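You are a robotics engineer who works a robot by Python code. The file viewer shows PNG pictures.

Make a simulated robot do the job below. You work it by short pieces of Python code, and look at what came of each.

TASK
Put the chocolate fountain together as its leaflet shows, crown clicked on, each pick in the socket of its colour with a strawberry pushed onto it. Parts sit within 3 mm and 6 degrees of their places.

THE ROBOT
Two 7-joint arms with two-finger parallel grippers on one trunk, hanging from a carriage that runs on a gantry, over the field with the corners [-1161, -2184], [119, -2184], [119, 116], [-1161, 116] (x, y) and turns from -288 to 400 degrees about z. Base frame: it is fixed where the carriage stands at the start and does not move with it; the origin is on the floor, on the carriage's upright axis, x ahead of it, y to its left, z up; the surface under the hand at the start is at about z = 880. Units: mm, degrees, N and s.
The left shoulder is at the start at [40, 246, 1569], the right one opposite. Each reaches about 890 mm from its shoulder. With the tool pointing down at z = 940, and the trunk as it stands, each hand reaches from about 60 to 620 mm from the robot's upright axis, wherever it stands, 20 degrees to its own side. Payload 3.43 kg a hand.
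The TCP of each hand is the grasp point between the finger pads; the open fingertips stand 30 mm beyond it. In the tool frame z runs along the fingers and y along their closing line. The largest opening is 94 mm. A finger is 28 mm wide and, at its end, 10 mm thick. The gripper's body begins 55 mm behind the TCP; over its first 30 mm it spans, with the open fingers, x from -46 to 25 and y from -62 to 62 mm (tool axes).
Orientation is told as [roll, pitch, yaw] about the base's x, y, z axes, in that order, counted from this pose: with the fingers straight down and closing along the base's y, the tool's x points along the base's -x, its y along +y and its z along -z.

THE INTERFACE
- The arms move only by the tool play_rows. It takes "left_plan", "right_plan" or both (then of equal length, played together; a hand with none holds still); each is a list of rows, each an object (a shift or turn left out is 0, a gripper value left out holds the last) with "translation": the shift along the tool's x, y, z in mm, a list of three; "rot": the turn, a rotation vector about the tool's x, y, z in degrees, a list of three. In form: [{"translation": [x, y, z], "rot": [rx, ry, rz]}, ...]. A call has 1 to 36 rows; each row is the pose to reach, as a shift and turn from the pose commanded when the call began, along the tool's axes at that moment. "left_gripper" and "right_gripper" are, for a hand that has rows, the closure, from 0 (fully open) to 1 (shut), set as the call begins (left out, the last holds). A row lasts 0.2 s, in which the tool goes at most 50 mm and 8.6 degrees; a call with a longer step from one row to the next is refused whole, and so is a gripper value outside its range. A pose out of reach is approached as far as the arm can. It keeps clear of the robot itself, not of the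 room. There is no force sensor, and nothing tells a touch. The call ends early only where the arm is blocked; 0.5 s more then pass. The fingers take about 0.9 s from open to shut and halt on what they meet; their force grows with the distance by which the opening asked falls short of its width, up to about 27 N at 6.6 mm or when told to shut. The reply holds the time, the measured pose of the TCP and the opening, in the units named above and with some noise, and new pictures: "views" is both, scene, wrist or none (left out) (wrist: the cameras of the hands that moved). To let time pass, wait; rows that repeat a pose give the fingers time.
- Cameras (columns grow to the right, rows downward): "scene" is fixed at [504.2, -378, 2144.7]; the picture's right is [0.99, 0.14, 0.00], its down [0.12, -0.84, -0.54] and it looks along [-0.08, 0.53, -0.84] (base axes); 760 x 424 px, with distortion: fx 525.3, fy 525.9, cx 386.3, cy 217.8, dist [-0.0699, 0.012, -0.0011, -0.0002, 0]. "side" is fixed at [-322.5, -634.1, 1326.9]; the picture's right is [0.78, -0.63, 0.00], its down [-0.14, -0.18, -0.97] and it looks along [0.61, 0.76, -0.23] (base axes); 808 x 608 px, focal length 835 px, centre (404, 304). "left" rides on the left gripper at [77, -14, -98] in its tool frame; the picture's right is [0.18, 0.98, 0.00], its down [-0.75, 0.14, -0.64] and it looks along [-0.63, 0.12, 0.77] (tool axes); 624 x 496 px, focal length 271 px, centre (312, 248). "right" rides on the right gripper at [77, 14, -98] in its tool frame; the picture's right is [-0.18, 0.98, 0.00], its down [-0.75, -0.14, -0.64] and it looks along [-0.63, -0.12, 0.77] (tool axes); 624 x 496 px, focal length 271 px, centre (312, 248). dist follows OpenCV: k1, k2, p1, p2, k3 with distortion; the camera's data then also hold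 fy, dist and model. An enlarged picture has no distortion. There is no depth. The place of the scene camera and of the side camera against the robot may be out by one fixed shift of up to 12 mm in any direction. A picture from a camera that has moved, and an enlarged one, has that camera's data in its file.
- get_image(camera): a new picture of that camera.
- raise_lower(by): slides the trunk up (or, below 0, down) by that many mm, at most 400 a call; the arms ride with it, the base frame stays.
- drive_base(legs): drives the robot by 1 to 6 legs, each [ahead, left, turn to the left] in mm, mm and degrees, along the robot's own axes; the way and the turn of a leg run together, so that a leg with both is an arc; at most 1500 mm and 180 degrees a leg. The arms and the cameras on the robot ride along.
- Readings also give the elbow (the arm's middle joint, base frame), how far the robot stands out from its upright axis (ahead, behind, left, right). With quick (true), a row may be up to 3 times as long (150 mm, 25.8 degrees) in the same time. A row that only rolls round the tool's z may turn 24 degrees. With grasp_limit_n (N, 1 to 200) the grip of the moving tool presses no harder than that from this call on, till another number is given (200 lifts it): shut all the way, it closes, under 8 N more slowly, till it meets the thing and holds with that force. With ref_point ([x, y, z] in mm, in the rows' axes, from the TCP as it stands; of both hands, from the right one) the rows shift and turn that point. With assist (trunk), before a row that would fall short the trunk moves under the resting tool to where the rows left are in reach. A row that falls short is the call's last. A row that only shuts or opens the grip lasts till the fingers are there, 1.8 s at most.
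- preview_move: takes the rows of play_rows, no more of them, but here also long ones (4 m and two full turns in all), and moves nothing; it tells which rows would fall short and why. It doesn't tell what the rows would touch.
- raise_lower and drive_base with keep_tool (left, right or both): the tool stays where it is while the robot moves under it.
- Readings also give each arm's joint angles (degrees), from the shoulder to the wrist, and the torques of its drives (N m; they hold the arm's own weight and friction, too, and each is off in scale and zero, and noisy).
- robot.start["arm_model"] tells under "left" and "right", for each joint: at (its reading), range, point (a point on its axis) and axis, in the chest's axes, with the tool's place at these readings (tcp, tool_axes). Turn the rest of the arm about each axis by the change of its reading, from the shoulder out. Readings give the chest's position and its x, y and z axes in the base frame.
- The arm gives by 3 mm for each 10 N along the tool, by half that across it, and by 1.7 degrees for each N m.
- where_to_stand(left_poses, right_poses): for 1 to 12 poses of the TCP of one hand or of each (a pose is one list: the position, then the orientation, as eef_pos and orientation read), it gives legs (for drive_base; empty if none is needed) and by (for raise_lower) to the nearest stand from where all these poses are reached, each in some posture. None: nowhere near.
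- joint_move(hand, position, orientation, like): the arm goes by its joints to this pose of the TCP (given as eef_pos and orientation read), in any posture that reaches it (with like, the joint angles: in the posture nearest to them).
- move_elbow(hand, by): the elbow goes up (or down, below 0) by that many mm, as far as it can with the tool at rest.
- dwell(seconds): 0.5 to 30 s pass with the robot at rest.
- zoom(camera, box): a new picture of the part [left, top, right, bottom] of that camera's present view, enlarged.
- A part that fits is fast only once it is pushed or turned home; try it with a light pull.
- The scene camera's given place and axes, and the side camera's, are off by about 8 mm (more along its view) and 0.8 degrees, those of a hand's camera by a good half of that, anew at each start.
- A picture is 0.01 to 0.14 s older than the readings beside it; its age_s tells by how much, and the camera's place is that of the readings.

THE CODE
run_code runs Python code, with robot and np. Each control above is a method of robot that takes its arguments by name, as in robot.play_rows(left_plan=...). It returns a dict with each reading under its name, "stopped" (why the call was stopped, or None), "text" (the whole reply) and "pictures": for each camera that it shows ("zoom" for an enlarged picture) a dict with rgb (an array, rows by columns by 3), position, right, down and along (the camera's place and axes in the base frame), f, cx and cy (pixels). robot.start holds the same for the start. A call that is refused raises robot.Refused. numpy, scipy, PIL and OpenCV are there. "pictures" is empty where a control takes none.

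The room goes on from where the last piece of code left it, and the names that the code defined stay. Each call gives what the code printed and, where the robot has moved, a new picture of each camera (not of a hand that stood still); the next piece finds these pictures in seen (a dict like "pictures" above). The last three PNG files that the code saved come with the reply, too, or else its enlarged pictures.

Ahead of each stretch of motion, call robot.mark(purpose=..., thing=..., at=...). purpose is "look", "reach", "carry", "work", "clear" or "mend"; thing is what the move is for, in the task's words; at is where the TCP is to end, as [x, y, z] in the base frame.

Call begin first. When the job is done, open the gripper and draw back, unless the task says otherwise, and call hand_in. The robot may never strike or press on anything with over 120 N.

Request:
begin()

```text
The code runs in /workdir/runs/start0.
time_s: 0.0
left_eef_pos: [297.0, 422.2, 1248.0]
left_orientation: [0.0, 0.0, 0.0]
left_finger_gap: 94.1
left_joint angles: [-11.1, 96.3, -4.7, 130.1, -73.8, -5.3, 129.7]
left_joint torques: [8.24, 15.11, 6.65, -1.18, 0.0, 0.25, 0.21]
left_elbow: [76.5, 581.4, 1596.7]
right_eef_pos: [389.3, 53.9, 1183.7]
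right_orientation: [0.0, 0.0, 0.0]
right_finger_gap: 93.9
right_joint angles: [13.5, -7.9, -43.4, 99.6, 8.7, -115.0, 35.9]
right_joint torques: [11.9, -9.53, 0.97, 8.77, 0.05, 0.06, 0.07]
right_elbow: [141.7, -180.5, 1251.8]
trunk travel left (down, up): [-722.0, 59.0]
robot x, y, heading: [-0.2, -0.7, 0.0]
stands out: [442.0, 94.0, 658.0, 311.0]
chest position: [-0.4, -0.3, 1568.8]
chest axes: [[1.0, 0.0, 0.0], [0.0, 1.0, 0.0], [0.0, 0.0, 1.0]]
at 0 s; pictures: scene, right, left, side
```

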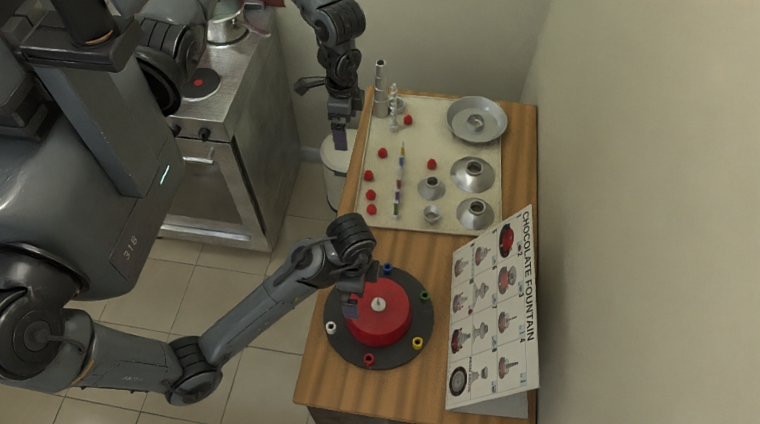

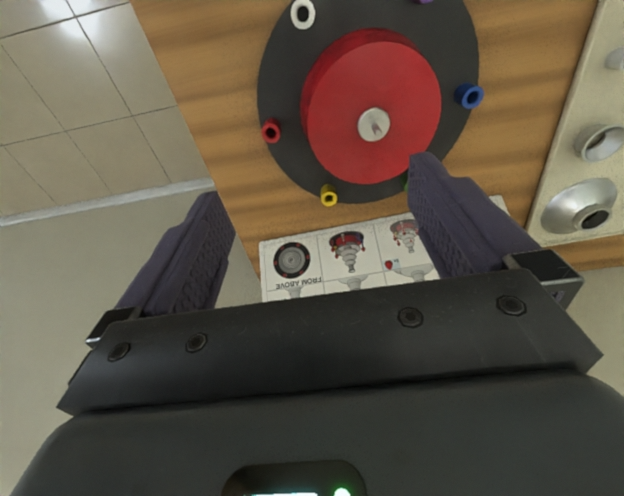

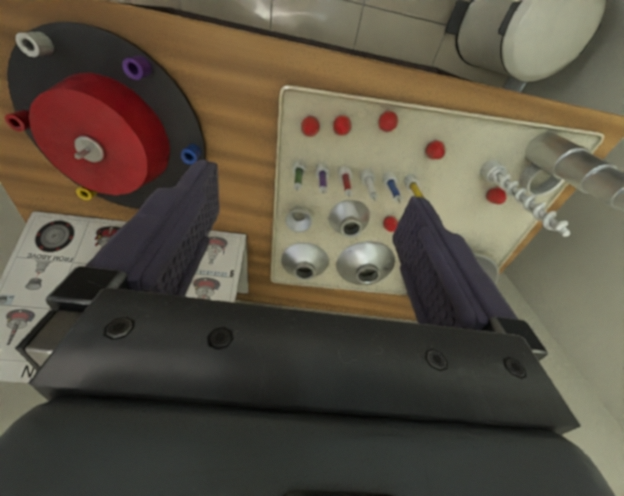

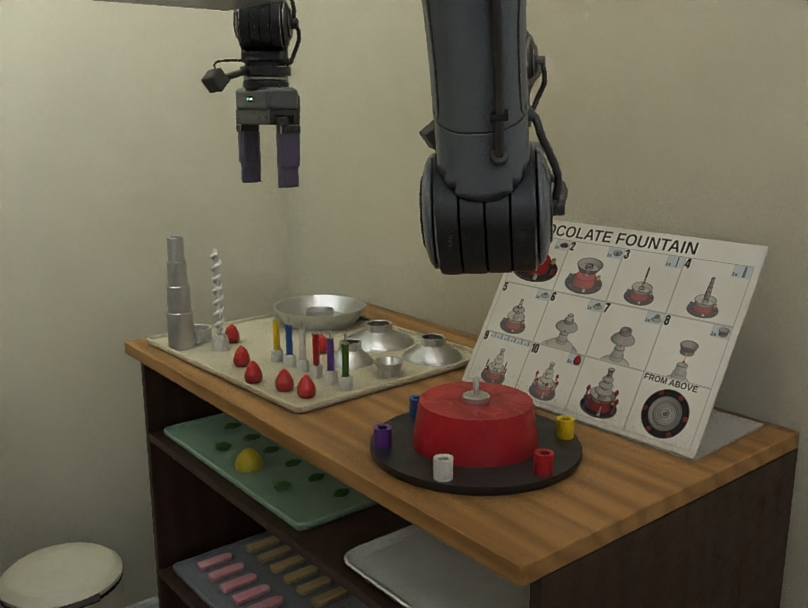

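```python
import numpy as np, json
from PIL import Image
print({k:(v if k not in('pictures','text') else None) for k,v in robot.start.items()})
def sv(p,name):
    Image.fromarray(np.asarray(p['rgb']).astype('uint8')).save(name)
def Z(cam,box,name=None):
    r=robot.zoom(camera=cam,box=box); p=r['pictures']['zoom']
    if name: sv(p,name)
    return p
p=Z('side',[470,200,790,470],'a.png'); print({k:v for k,v in p.items() if k!='rgb'},p['rgb'].shape)
p=Z('scene',[430,190,560,424],'b.png')
p=Z('side',[130,220,490,430],'c.png')
```

```text
{'stopped': None, 'text': None, 'time_s': 0.0, 'left_eef_pos': [297.0, 422.2, 1248.0], 'left_orientation': [0.0, 0.0, 0.0], 'left_finger_gap': 94.1, 'left_joint angles': [-11.1, 96.3, -4.7, 130.1, -73.8, -5.3, 129.7], 'left_joint torques': [8.24, 15.11, 6.65, -1.18, 0.0, 0.25, 0.21], 'left_elbow': [76.5, 581.4, 1596.7], 'right_eef_pos': [389.3, 53.9, 1183.7], 'right_orientation': [0.0, 0.0, 0.0], 'right_finger_gap': 93.9, 'right_joint angles': [13.5, -7.9, -43.4, 99.6, 8.7, -115.0, 35.9], 'right_joint torques': [11.9, -9.53, 0.97, 8.77, 0.05, 0.06, 0.07], 'right_elbow': [141.7, -180.5, 1251.8], 'trunk travel left (down, up)': [-722.0, 59.0], 'robot x, y, heading': [-0.2, -0.7, 0.0], 'stands out': [442.0, 94.0, 658.0, 311.0], 'chest position': [-0.4, -0.3, 1568.8], 'chest axes': [[1.0, 0.0, 0.0], [0.0, 1.0, 0.0], [0.0, 0.0, 1.0]], 'pictures': None, 'arm_model': {'left': {'at': [-11.06, 96.32, -4.71, 130.06, -73.84, -5.28, 129.67], 'range': [[-66.0, 170.0], [-23.0, 147.0], [-147.0, 147.0], [2.0, 144.0], [-84.0, 84.0], [-115.0, 115.0], [-172.0, 172.0]], 'point': [[40.0, 173.2, 0.0], [40.0, 246.2, 0.0], [42.1, 347.2, 11.0], [77.2, 583.2, 28.1], [301.8, 428.1, -53.2], [297.2, 422.5, -131.0], [297.2, 422.5, -186.0]], 'axis': [[0.0, -1.0, 0.0],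 [0.9814, 0.0, -0.1919], [-0.0211, -0.9939, -0.108], [-0.2707, 0.1097, -0.9564], [-0.6356, -0.7665, 0.092], [-0.7698, 0.6383, 0.0], [0.0, 0.0, 1.0]], 'slides': [False, False, False, False, False, False, False], 'tcp': [297.2, 422.5, -321.0], 'tool_axes': [[-1.0, -0.0001, 0.0], [-0.0001, 1.0, 0.0], [0.0, 0.0, -1.0]]}, 'right': {'at': [13.55, -7.86, -43.36, 99.59, 8.73, -115.04, 35.88], 'range': [[-66.0, 170.0], [-23.0, 147.0], [-147.0, 147.0], [2.0, 144.0], [-84.0, 84.0], [-115.0, 115.0], [-172.0, 172.0]], 'point': [[40.0, -173.2, 0.0], [40.0, -246.2, 0.0], [63.6, -232.3, -97.9], [140.0, -178.6, -318.1], [330.9, 12.5, -228.0], [388.3, 54.0, -194.9], [388.3, 54.0, -249.9]], 'axis': [[0.0, -1.0, 0.0], [-0.9722, 0.0, -0.2342], [0.232, 0.1367, -0.9631], [0.6908, -0.7202, 0.0642], [0.3429, 0.2481, -0.906], [0.5862, -0.8102, 0.0], [0.0, 0.0, -1.0]], 'slides': [False, False, False, False, False, False, False], 'tcp': [388.3, 54.0, -384.9], 'tool_axes': [[-1.0, 0.0, 0.0], [0.0, 1.0, 0.0], [0.0, 0.0, -1.0]]}}}
{'position': array([-322.5, -634.1, 1326.9]), 'right': array([ 0.7783, -0.6278,  0.    ]), 'down': array([-0.143 , -0.1772, -0.9737]), 'along': array([ 0.6113,  0.7579, -0.2277]), 'f': 1880.8, 'cx': -101.7, 'cy': 234.2, 'age_s': 0.093} (608, 808, 3)
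at 0 s; pictures: a.png, b.png, c.png
```

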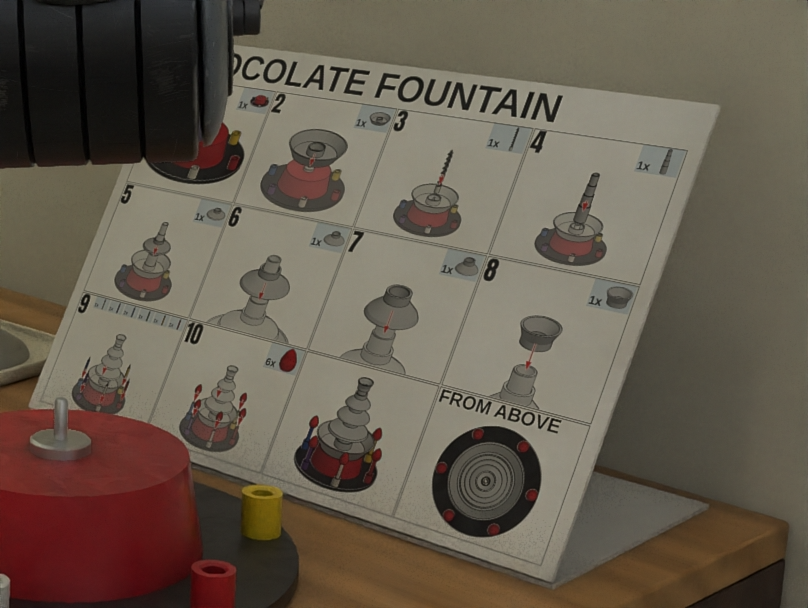

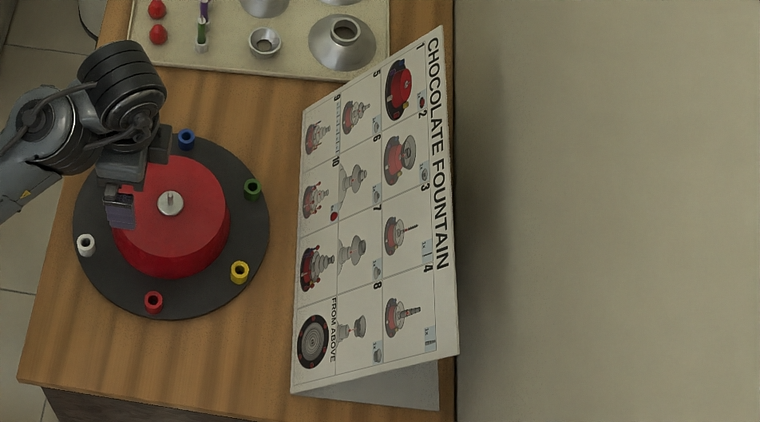

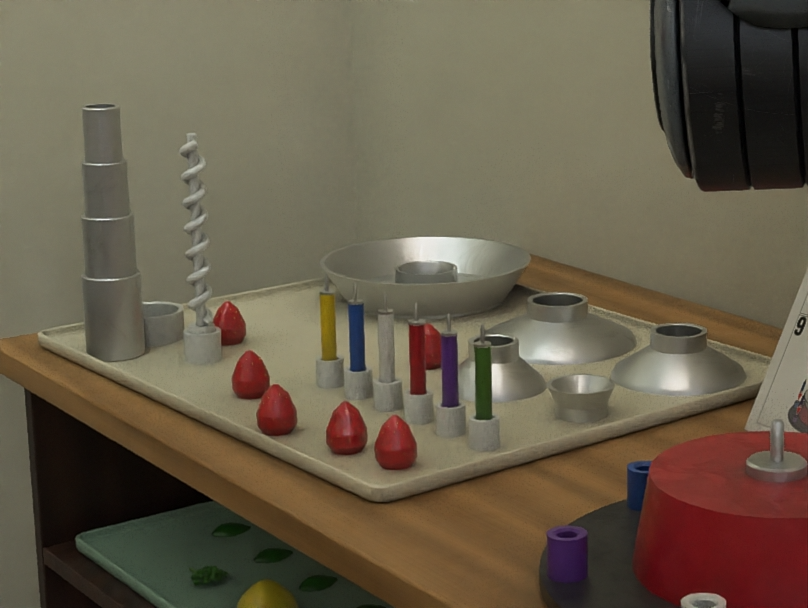

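```python
p=Z('side',[560,230,700,335],'a.png')
p=Z('side',[620,255,760,400],'b.png')
p=Z('side',[470,280,640,410],'c.png')
```

```text
at 0 s; pictures: a.png, b.png, c.png
```

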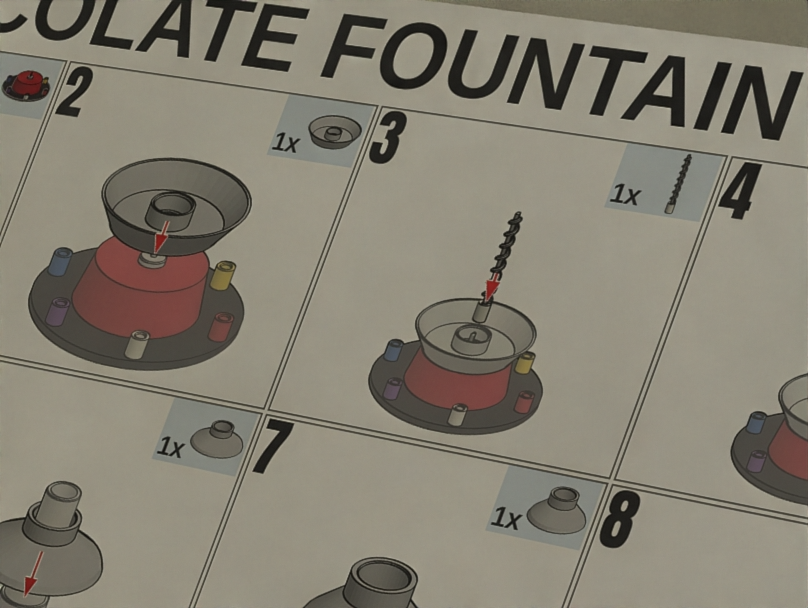

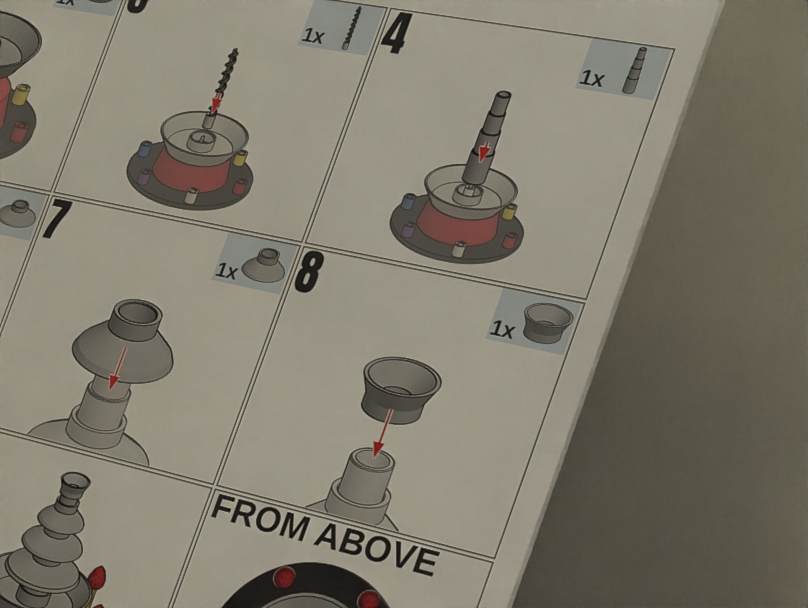

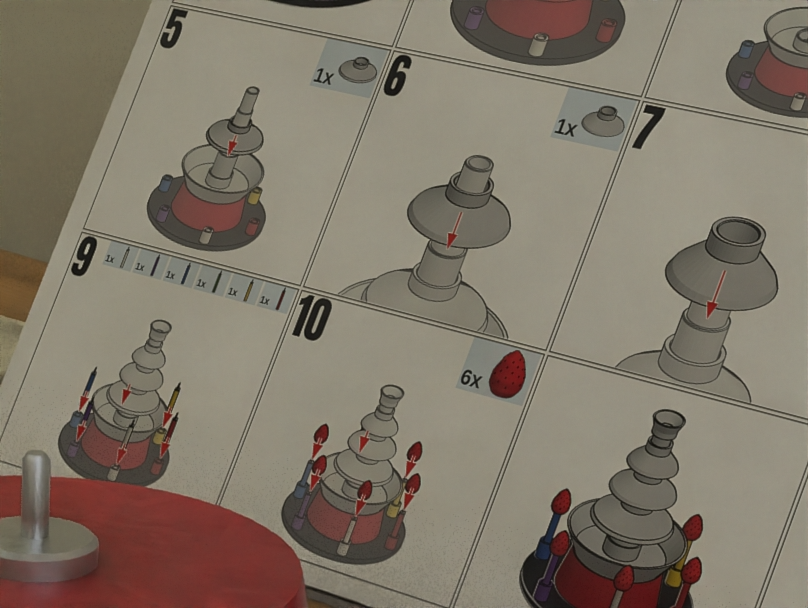

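```python
p=Z('side',[560,340,720,460],'a.png')
p=Z('scene',[350,50,530,150],'b.png')
p=Z('scene',[350,135,520,235],'c.png')
```

```text
at 0 s; pictures: a.png, b.png, c.png
```

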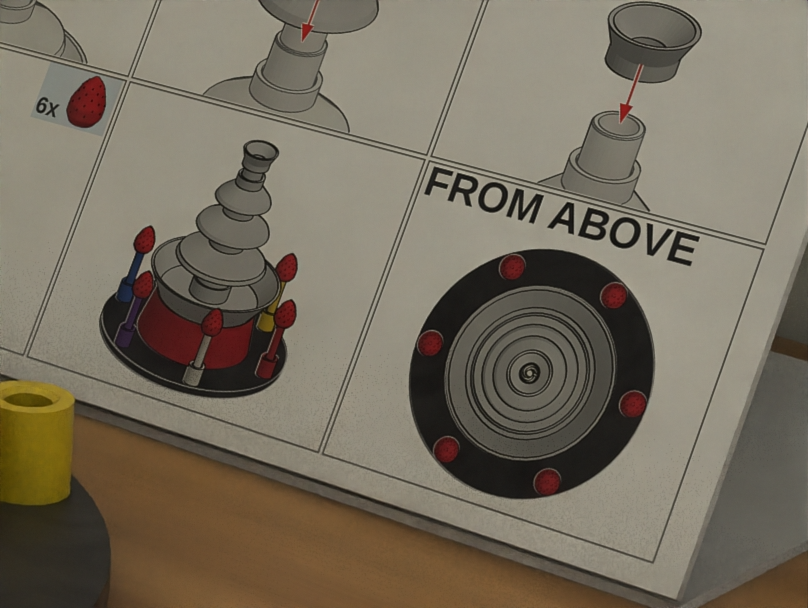

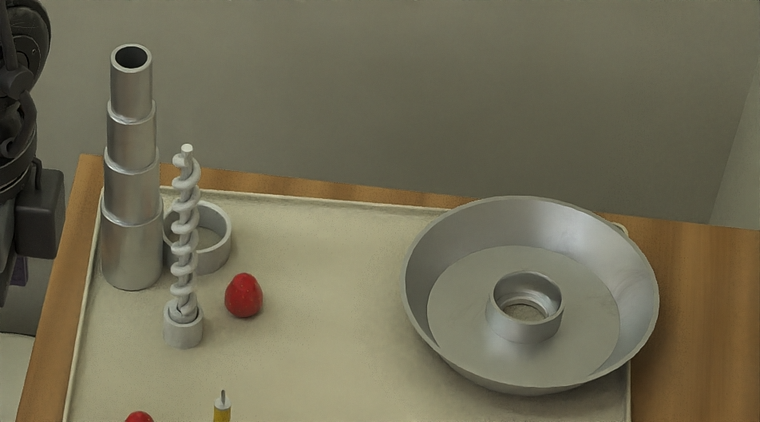

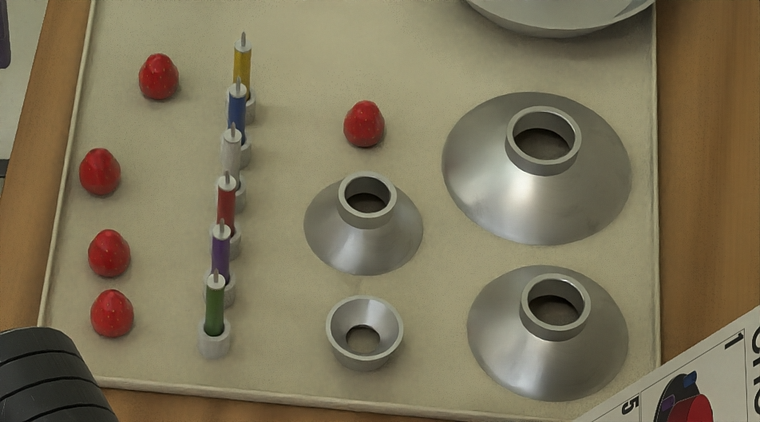

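```python
P={}
P['s_tower']=Z('side',[135,225,285,365],'a.png')
P['s_picks']=Z('side',[255,300,405,412],'b.png')
P['s_base']=Z('side',[360,345,600,525],'c.png')
for k,p in P.items(): print(k,{a:b for a,b in p.items() if a!='rgb'})
for k,p in robot.start['pictures'].items(): print(k,{a:b for a,b in p.items() if a!='rgb'})
```

```text
s_tower {'position': array([-322.5, -634.1, 1326.9]), 'right': array([ 0.7783, -0.6278,  0.    ]), 'down': array([-0.143 , -0.1772, -0.9737]), 'along': array([ 0.6113,  0.7579, -0.2277]), 'f': 3627.3, 'cx': 1246.5, 'cy': 343.1, 'age_s': 0.093}
s_picks {'position': array([-322.5, -634.1, 1326.9]), 'right': array([ 0.7783, -0.6278,  0.    ]), 'down': array([-0.143 , -0.1772, -0.9737]), 'along': array([ 0.6113,  0.7579, -0.2277]), 'f': 4499.1, 'cx': 802.6, 'cy': 23.9, 'age_s': 0.093}
s_base {'position': array([-322.5, -634.1, 1326.9]), 'right': array([ 0.7783, -0.6278,  0.    ]), 'down': array([-0.143 , -0.1772, -0.9737]), 'along': array([ 0.6113,  0.7579, -0.2277]), 'f': 2812.0, 'cx': 148.1, 'cy': -137.0, 'age_s': 0.093}
scene {'position': array([ 504.2, -378. , 2144.7]), 'right': array([0.9899, 0.1416, 0.    ]), 'down': array([ 0.1196, -0.8359, -0.5357]), 'along': array([-0.0759,  0.5303, -0.8444]), 'f': 525.3, 'cx': 386.3, 'cy': 217.8, 'fy': 525.9, 'dist': array([-0.0699,  0.012 , -0.0011, -0.0002,  0.    ]), 'model': 'radial', 'age_s': 0.065}
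right {'position': array([ 310.5,   66.8, 1280.7]), 'right': array([ 1.831e-01,  9.831e-01, -9.000e-04]), 'down': array([ 0.7533, -0.1397,  0.6427]), 'along': array([ 0.6316, -0.1184, -0.7662]), 'f': 271.1, 'cx': 312.0, 'cy': 248.0, 'age_s': 0.036}
left {'position': array([ 220.5,  407.7, 1345. ]), 'right': array([-0.1834,  0.983 , -0.0012]), 'down': array([0.7536, 0.1413, 0.642 ]), 'along': array([ 0.6312,  0.1169, -0.7667]), 'f': 271.1, 'cx': 312.0, 'cy': 248.0, 'age_s': 0.042}
side {'position': array([-322.5, -634.1, 1326.9]), 'right': array([ 0.7783, -0.6278,  0.    ]), 'down': array([-0.143 , -0.1772, -0.9737]), 'along': array([ 0.6113,  0.7579, -0.2277]), 'f': 835.2, 'cx': 404.0, 'cy': 304.0, 'age_s': 0.093}
at 0 s; pictures: a.png, b.png, c.png
```

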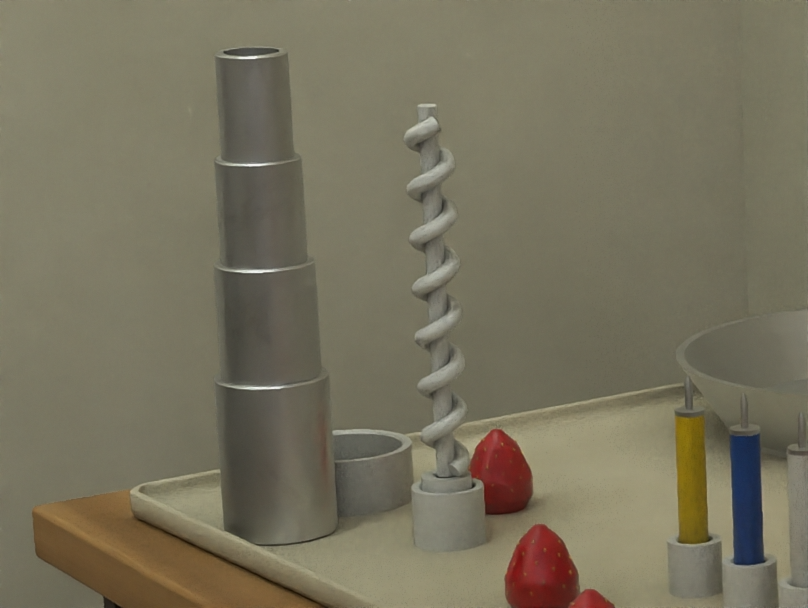

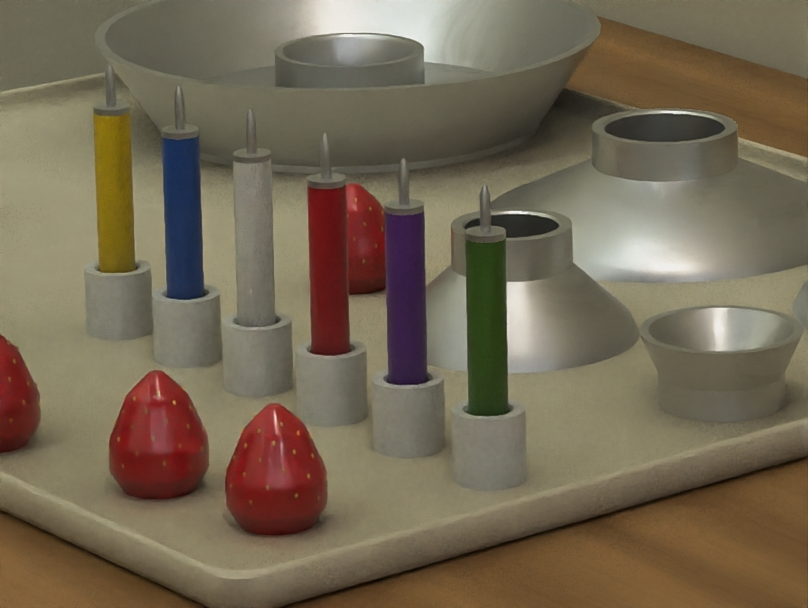

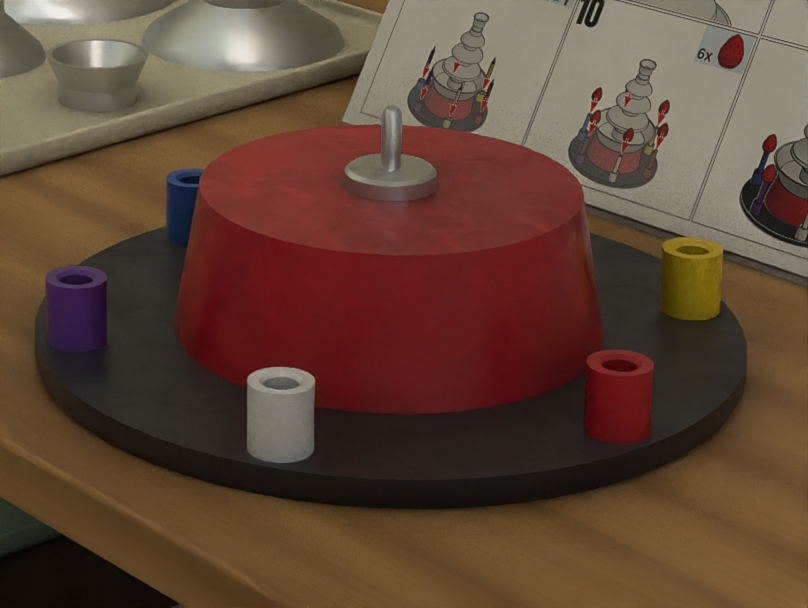

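```python
P['r_base']=Z('right',[240,0,500,215],'a.png')
P['l_tray']=Z('left',[260,90,480,300],'b.png')
P['l_tower']=Z('left',[440,90,624,280],'c.png')
for k in ['r_base','l_tray','l_tower']: print(k,{a:b for a,b in P[k].items() if a!='rgb'},P[k]['rgb'].shape)
```

```text
r_base {'position': array([ 310.5,   66.8, 1280.7]), 'right': array([ 1.831e-01,  9.831e-01, -9.000e-04]), 'down': array([ 0.7533, -0.1397,  0.6427]), 'along': array([ 0.6316, -0.1184, -0.7662]), 'f': 625.4, 'cx': 178.2, 'cy': 572.1, 'age_s': 0.036} (496, 624, 3)
l_tray {'position': array([ 220.5,  407.7, 1345. ]), 'right': array([-0.1834,  0.983 , -0.0012]), 'down': array([0.7536, 0.1413, 0.642 ]), 'along': array([ 0.6312,  0.1169, -0.7667]), 'f': 640.3, 'cx': 175.0, 'cy': 373.2, 'age_s': 0.042} (496, 624, 3)
l_tower {'position': array([ 220.5,  407.7, 1345. ]), 'right': array([-0.1834,  0.983 , -0.0012]), 'down': array([0.7536, 0.1413, 0.642 ]), 'along': array([ 0.6312,  0.1169, -0.7667]), 'f': 707.7, 'cx': -190.5, 'cy': 412.5, 'age_s': 0.042} (496, 624, 3)
at 0 s; pictures: a.png, b.png, c.png
```

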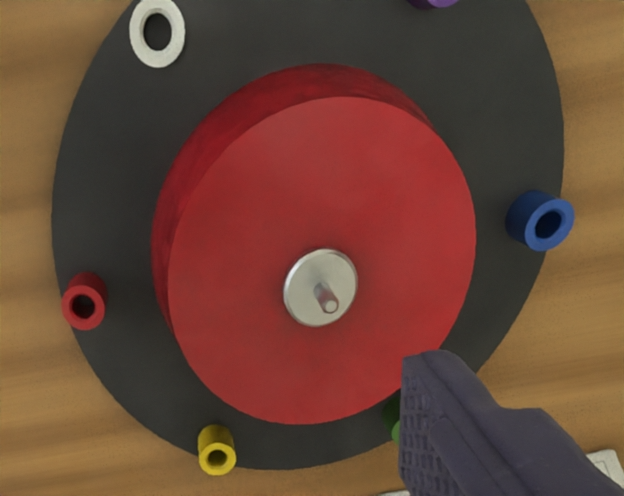

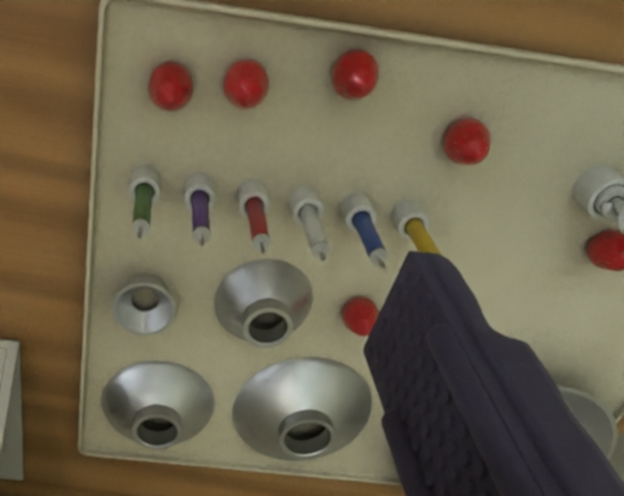

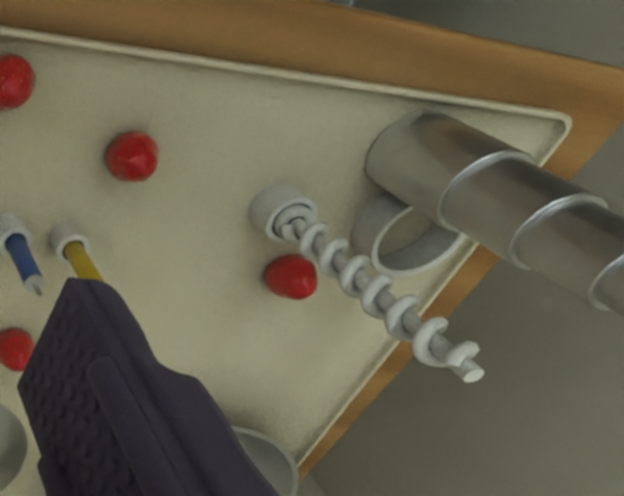

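```python
P['c_base']=Z('scene',[315,255,445,375],'a.png')
P['l_base']=Z('left',[0,10,220,220],'b.png')
P['s_tiers']=Z('side',[265,280,475,400],'c.png')
for k in ['c_base','l_base','s_tiers']: print(k,{a:b for a,b in P[k].items() if a!='rgb'},P[k]['rgb'].shape)
```

```text
c_base {'position': array([ 504.2, -378. , 2144.7]), 'right': array([0.9899, 0.1416, 0.    ]), 'down': array([ 0.1196, -0.8359, -0.5357]), 'along': array([-0.0759,  0.5303, -0.8444]), 'f': 1826.8, 'cx': 402.0, 'cy': -129.3, 'age_s': 0.065} (422, 760, 3)
l_base {'position': array([ 220.5,  407.7, 1345. ]), 'right': array([-0.1834,  0.983 , -0.0012]), 'down': array([0.7536, 0.1413, 0.642 ]), 'along': array([ 0.6312,  0.1169, -0.7667]), 'f': 640.3, 'cx': 736.9, 'cy': 562.1, 'age_s': 0.042} (496, 624, 3)
s_tiers {'position': array([-322.5, -634.1, 1326.9]), 'right': array([ 0.7783, -0.6278,  0.    ]), 'down': array([-0.143 , -0.1772, -0.9737]), 'along': array([ 0.6113,  0.7579, -0.2277]), 'f': 3213.7, 'cx': 534.8, 'cy': 165.5, 'age_s': 0.093} (608, 808, 3)
at 0 s; pictures: a.png, b.png, c.png
```

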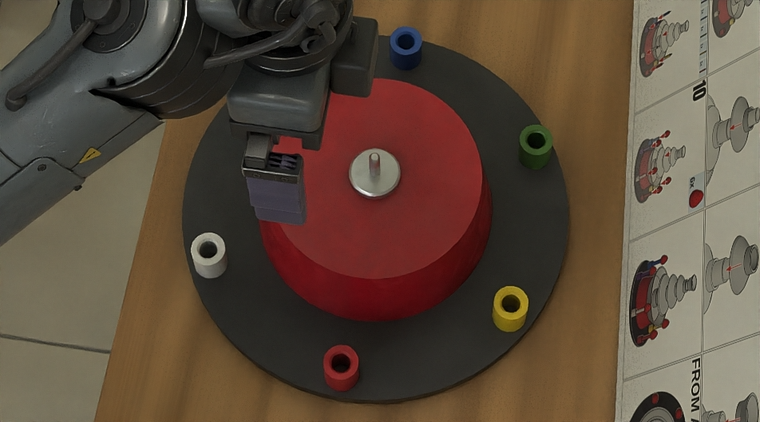

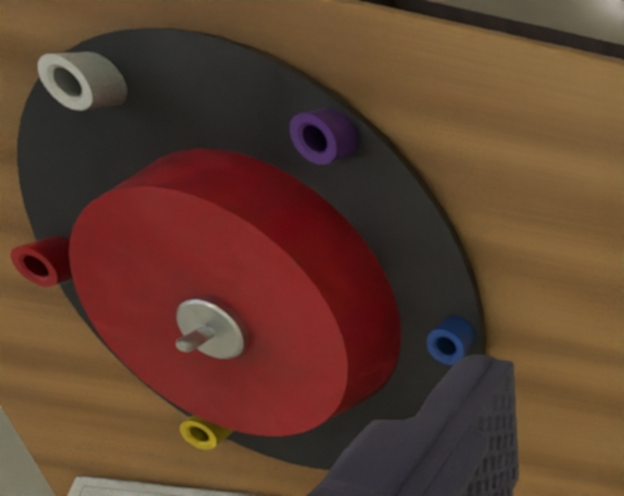

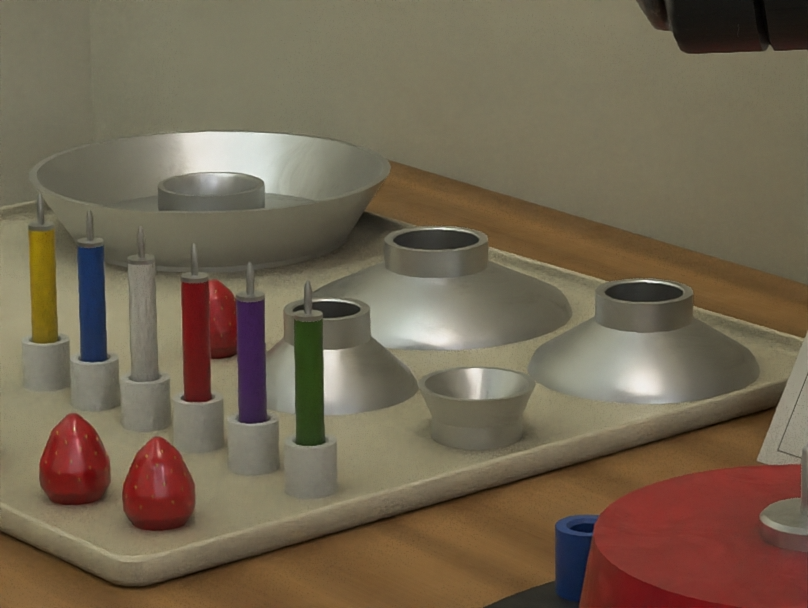

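```python
P['c_t1']=Z('scene',[350,50,530,150],'a.png')
P['c_t2']=Z('scene',[350,135,520,235],'b.png')
P['r_tray']=Z('right',[520,20,624,250],'c.png')
for k in ['c_t1','c_t2','r_tray']: print(k,{a:b for a,b in P[k].items() if a!='rgb'},P[k]['rgb'].shape)
```

```text
c_t1 {'position': array([ 504.2, -378. , 2144.7]), 'right': array([0.9899, 0.1416, 0.    ]), 'down': array([ 0.1196, -0.8359, -0.5357]), 'along': array([-0.0759,  0.5303, -0.8444]), 'f': 2178.5, 'cx': 154.2, 'cy': 702.5, 'age_s': 0.065} (422, 760, 3)
c_t2 {'position': array([ 504.2, -378. , 2144.7]), 'right': array([0.9899, 0.1416, 0.    ]), 'down': array([ 0.1196, -0.8359, -0.5357]), 'along': array([-0.0759,  0.5303, -0.8444]), 'f': 2204.7, 'cx': 173.9, 'cy': 348.8, 'age_s': 0.065} (422, 760, 3)
r_tray {'position': array([ 310.5,   66.8, 1280.7]), 'right': array([ 1.831e-01,  9.831e-01, -9.000e-04]), 'down': array([ 0.7533, -0.1397,  0.6427]), 'along': array([ 0.6316, -0.1184, -0.7662]), 'f': 584.6, 'cx': -48.8, 'cy': 491.7, 'age_s': 0.036} (496, 624, 3)
at 0 s; pictures: a.png, b.png, c.png
```

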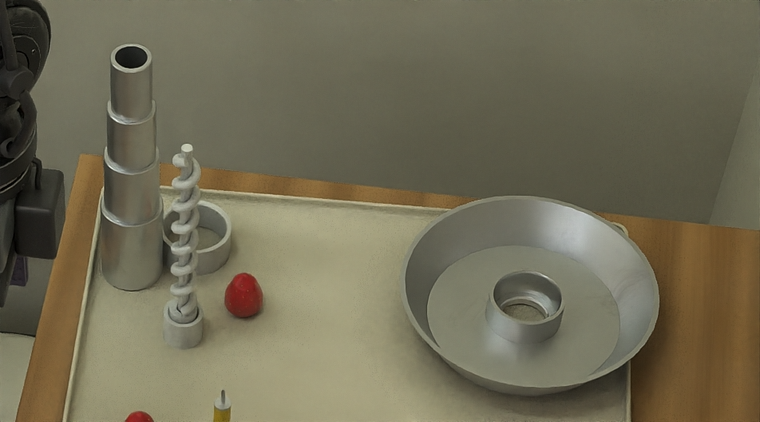

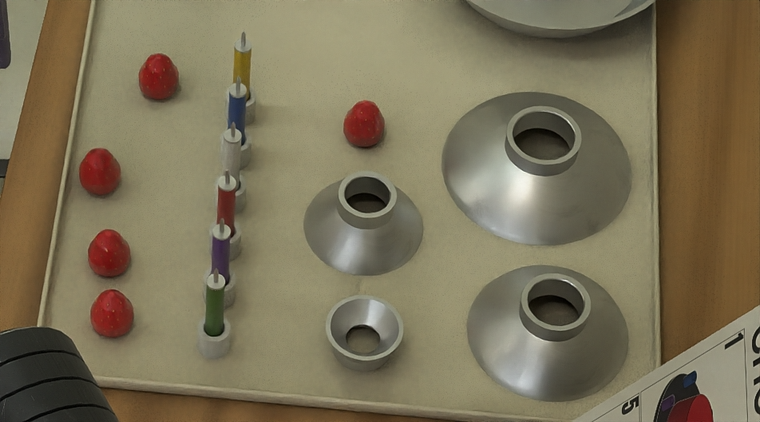

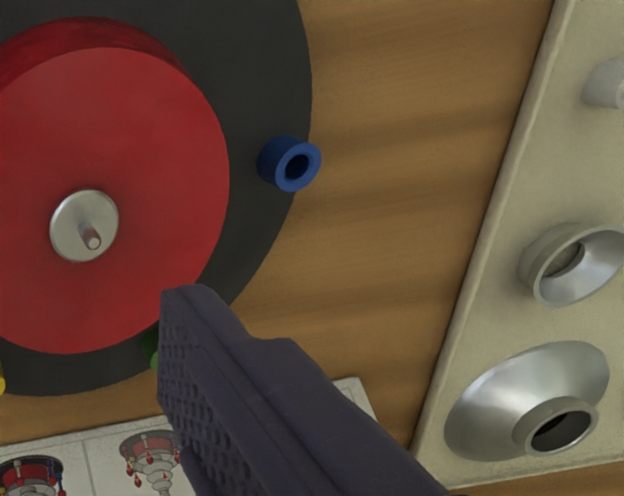

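```python
from scipy.optimize import least_squares
from scipy.spatial.transform import Rotation as Rot
import cv2
CAMOF={'s':'side','c':'scene','l':'left','r':'right'}
corr={c:np.zeros(6) for c in CAMOF.values()}
def cam(p,c,cr=None):
    cr=corr[c] if cr is None else cr
    R=np.array([p['right'],p['down'],p['along']]).T
    U,_,Vt=np.linalg.svd(R); R=U@Vt
    pos=np.array(p['position'])+R@cr[:3]
    R=R@Rot.from_rotvec(np.radians(cr[3:])).as_matrix()
    return pos,R
def proj(p,c,X,cr=None):
    pos,R=cam(p,c,cr)
    q=(np.atleast_2d(X)-pos)@R
    x,y=q[:,0]/q[:,2],q[:,1]/q[:,2]
    if 'dist' in p and p.get('dist') is not None:
        k1,k2,p1,p2,k3=p['dist']; r2=x*x+y*y; f=1+k1*r2+k2*r2*r2
        x,y=x*f+2*p1*x*y+p2*(r2+2*x*x), y*f+p1*(r2+2*y*y)+2*p2*x*y
    o=np.stack([p['f']*x+p['cx'],p.get('fy',p['f'])*y+p['cy']],1)
    return o[0] if np.ndim(X)==1 else o
def ray(p,c,u,v):
    pos,R=cam(p,c); d=R@np.array([(u-p['cx'])/p['f'],(v-p['cy'])/p['f'],1]); return pos,d/np.linalg.norm(d)
def atz(p,c,u,v,z):
    o,d=ray(p,c,u,v); return o+d*(z-o[2])/d[2]
def tri(lst):
    A=np.zeros((3,3));b=np.zeros(3)
    for k,u,v in lst:
        o,d=ray(P[k],CAMOF[k[0]],u,v); M=np.eye(3)-np.outer(d,d); A+=M;b+=M@o
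    return np.linalg.solve(A,b)
OBS={
'sock_white':[('s_base',281,378),('c_base',208,248),('l_base',66,82),('r_base',157,32)],
'sock_red':[('s_base',620,361),('c_base',341,361),('l_base',36,265),('r_base',83,307)],
'sock_yellow':[('s_base',692,246),('c_base',511,302),('l_base',198,434),('r_base',217,459)],
'sock_green':[('c_base',536,140)],
'sock_blue':[('c_base',406,42),('l_base',446,346),('r_base',549,224),('r_tray',298,166.5)],
'sock_purple':[('s_base',77,275),('l_base',314,138)],
'pin':[('s_base',391.5,108),('c_base',374,156),('l_base',184,345),('r_base',331,306),('r_tray',94,243)],
'hub':[('s_base',391,170),('c_base',374.5,172),('l_base',210,329),('r_base',320.5,288),('r_tray',84,226)],
'tower_top':[('s_tower',251.5,52),('c_t1',131.5,57)],
'auger_top':[('s_tower',427,105),('c_t1',187,148),('l_tower',473,375)],
'tierL':[('s_tiers',436,238),('c_t2',544,133),('l_tray',306,438)],
'tierM':[('s_tiers',644,290.5),('c_t2',556,299.5),('l_tray',156,431),('r_tray',562,432)],
'tierS':[('s_tiers',327,308),('c_t2',367.5,194),('l_tray',267.5,327)],
'crown':[('s_tiers',478,384),('c_t2',365,326),('l_tray',144.5,309)],
'bowl_hub':[('s_tiers',212,183),('c_t1',527,297)],
'cap_green':[('s_picks',486,231),('c_t2',215.5,281),('l_tray',141,227)],
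'cap_purple':[('s_picks',404,204),('c_t2',221.5,231),('l_tray',201.5,236)],
'cap_red':[('s_picks',326.5,178),('c_t2',227,183),('l_tray',261.5,242.5)],
'cap_white':[('s_picks',252,153),('c_t2',232.5,135),('l_tray',320,249)],
'cap_blue':[('s_picks',181,129),('c_t2',238,89),('l_tray',379,257)],
'cap_yellow':[('s_picks',112,108),('c_t2',243,45)],
}
PTS={}
def BA(verbose=True):
    names=[n for n in OBS if len(OBS[n])>1]
    cs=list(corr)
    x0=np.concatenate([np.concatenate([corr[c] for c in cs]),np.zeros(3)]+[PTS.get(n,tri(OBS[n])) for n in names])
    def res(x,show=False):
        r=[]
        sh=x[24:27]
        for i,c in enumerate(cs):
            cr=x[6*i:6*i+6]
            if c in('scene','side'):
                p=robot.start['pictures'][c];R=np.array([p['right'],p['down'],p['along']]).T
                r+=list((cr[:3]-R.T@sh)/np.array([4,4,7]))+list(cr[3:]/0.5)
            else: r+=list(cr[:3]/np.array([2.5,2.5,3.5]))+list(cr[3:]/0.3)
        r+=list(sh/6)
        for j,n in enumerate(names):
            X=x[27+3*j:30+3*j]
            if n in FIX: r+=list((X-FIX[n][0])/FIX[n][1])
            for k,u,v in OBS[n]:
                c=CAMOF[k[0]];p=P[k]
                e=proj(p,c,X,x[6*cs.index(c):6*cs.index(c)+6])-[u,v]
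                dist=np.linalg.norm(X-p['position'])
                sig=np.hypot(1.0,0.35*p['f']/dist) 
                r+=list(e/sig)
                if show and np.linalg.norm(e/sig)>1.5: print('  ',n,k,e.round(1),(e*dist/p['f']).round(1))
        return np.array(r)
    s=least_squares(res,x0,loss='soft_l1',f_scale=2)
    for i,c in enumerate(cs): corr[c]=s.x[6*i:6*i+6]
    cov=np.linalg.inv(s.jac.T@s.jac); sd=np.sqrt(np.diag(cov))
    for j,n in enumerate(names):
        PTS[n]=s.x[27+3*j:30+3*j]
        if verbose: print(n,PTS[n].round(1),sd[27+3*j:30+3*j].round(1))
    res(s.x,True)
    for c in cs: print(c,corr[c].round(2))
    print('cost',s.cost)
FIX={}
BA()
P['s_lf']=Z('side',[215,100,335,200],'a.png')
P['c_lf']=Z('scene',[300,80,380,160],'b.png')
P['c_rf']=Z('scene',[320,275,400,335],'c.png')
```

```text
sock_white [305.6  60.  921.7] [2.5 2.4 3.2]
sock_red [411.1  -4.5 920.8] [2.7 2.6 3.3]
sock_yellow [519.8  54.2 921.1] [2.9 2.5 3.4]
sock_blue [417.4 242.7 920. ] [2.7 2.3 3.4]
sock_purple [308.6 183.6 921.7] [2.5 2.3 3.2]
pin [414.5 119.4 984.3] [2.5 2.2 3. ]
hub [414.1 118.9 959.1] [2.6 2.3 3.1]
tower_top [ 310.5  809.5 1097.7] [3.1 4.4 3.8]
auger_top [ 359.1  747.6 1078. ] [3.  4.1 3.6]
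tierL [620.  604.  925.9] [3.6 3.6 4. ]
tierM [636.9 465.  925.6] [3.5 3.  3.7]
tierS [503.6 533.5 925.8] [3.1 3.1 3.7]
crown [514.1 434.5 911.3] [3.  2.8 3.6]
bowl_hub [613.8 796.6 918.7] [4.  4.8 4.4]
cap_green [414.4 419.5 964.7] [2.7 2.5 3.3]
cap_purple [412.7 459.6 964.7] [2.8 2.6 3.4]
cap_red [410.6 499.3 964.7] [2.8 2.8 3.5]
cap_white [408.6 539.1 964.8] [2.8 2.9 3.5]
cap_blue [407.1 579.5 964.7] [2.9 3.1 3.6]
cap_yellow [405.  619.3 964.1] [3.  3.4 3.7]
side [ 6.04 -3.7   3.61 -0.14 -0.01  0.08]
scene [ 7.98  2.45 -1.01  0.15 -0.42 -0.54]
left [ 0.84 -1.99 -0.66 -0.08 -0.32  0.03]
right [-0.19  1.12 -0.08 -0.16  0.05  0.47]
cost 11.189109911963133
at 0 s; pictures: a.png, b.png, c.png
```

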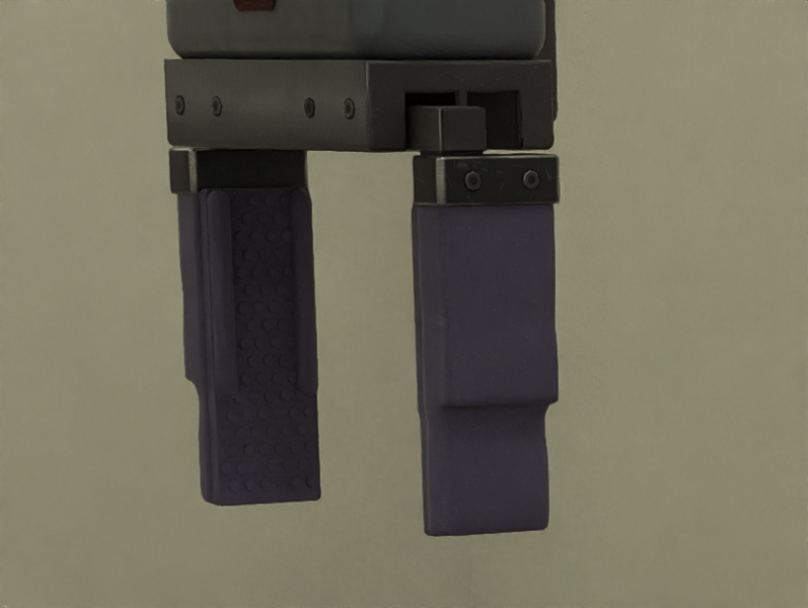

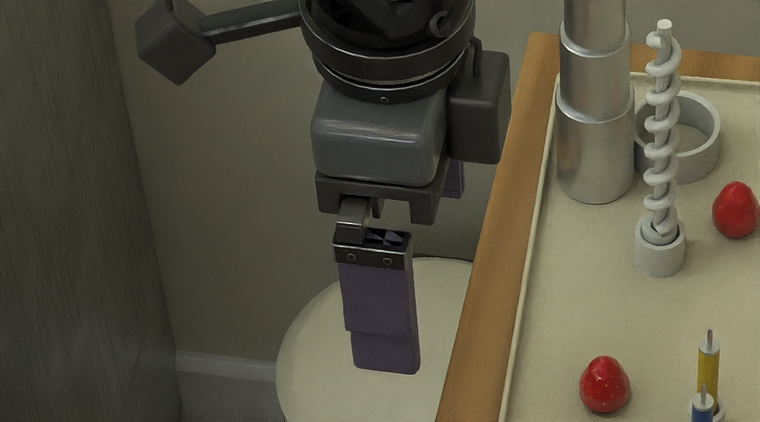

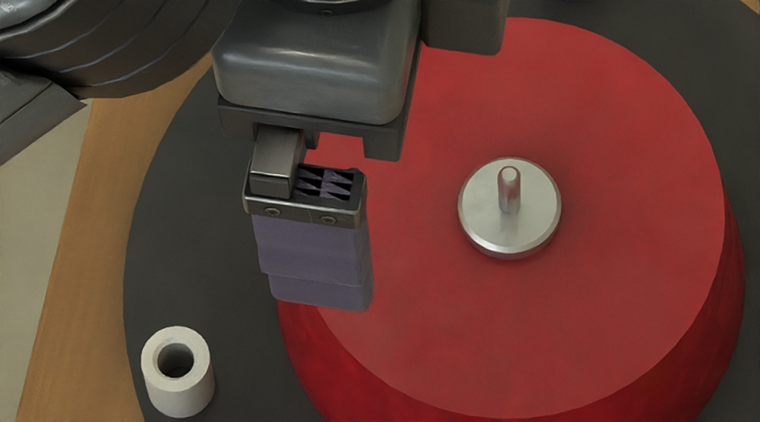

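```python
for k,X in [('s_lf',[297.2,469.3,1218]),('s_lf',[297.2,365.3,1218]),('c_lf',[297.2,365.3,1218]),('c_rf',[388.8,-3,1153.8])]:
    print(k,proj(P[k],CAMOF[k[0]],np.array(X)).round(1),P[k]['f']/np.linalg.norm(P[k]['position']-X))
from PIL import ImageDraw
def overlay(p,c,polys,name,scale=1,pts=None):
    im=Image.fromarray(np.asarray(p['rgb']).astype('uint8'))
    if scale!=1: im=im.resize((im.width*scale,im.height*scale),Image.LANCZOS)
    d=ImageDraw.Draw(im)
    for poly in polys:
        q=(proj(p,c,np.array(poly,float))+0.0)*scale
        d.line([tuple(a) for a in q],fill=(0,255,0),width=1)
    for X in (pts or []):
        q=proj(p,c,np.array(X,float))*scale
        d.line([(q[0]-4,q[1]),(q[0]+4,q[1])],fill=(0,255,255));d.line([(q[0],q[1]-4),(q[0],q[1]+4)],fill=(0,255,255))
    im.save(name)
def circ(c,r,n=48):
    t=np.linspace(0,2*np.pi,n); return np.array(c)+r*np.stack([np.cos(t),np.sin(t),0*t],1)
def fingers(tcp,R,gap):
    out=[]
    for s in(1,-1):
        for y in(gap/2,gap/2+10):
            out.append([tcp+R@np.array(v) for v in [(-14,s*y,-40),(-14,s*y,30),(14,s*y,30),(14,s*y,-40)]])
    return out
R0=np.diag([-1.,1,-1])
overlay(P['s_lf'],'side',fingers(np.array([297.2,422.3,1248]),R0,94),'a.png')
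overlay(robot.start['pictures']['left'],'left',fingers(np.array([297.0,422.2,1248]),R0,94),'b.png',2)
overlay(robot.start['pictures']['right'],'right',fingers(np.array([389.3,53.9,1183.7]),R0,94),'c.png',2)
```

```text
s_lf [299.1 512.4] 3.997989232114301
s_lf [525.2 544.1] 4.300028380571007
c_lf [399.3 378.5] 2.275622875189264
c_rf [342.4 312.8] 3.4379516052968273
at 0 s; pictures: a.png, b.png, c.png
```

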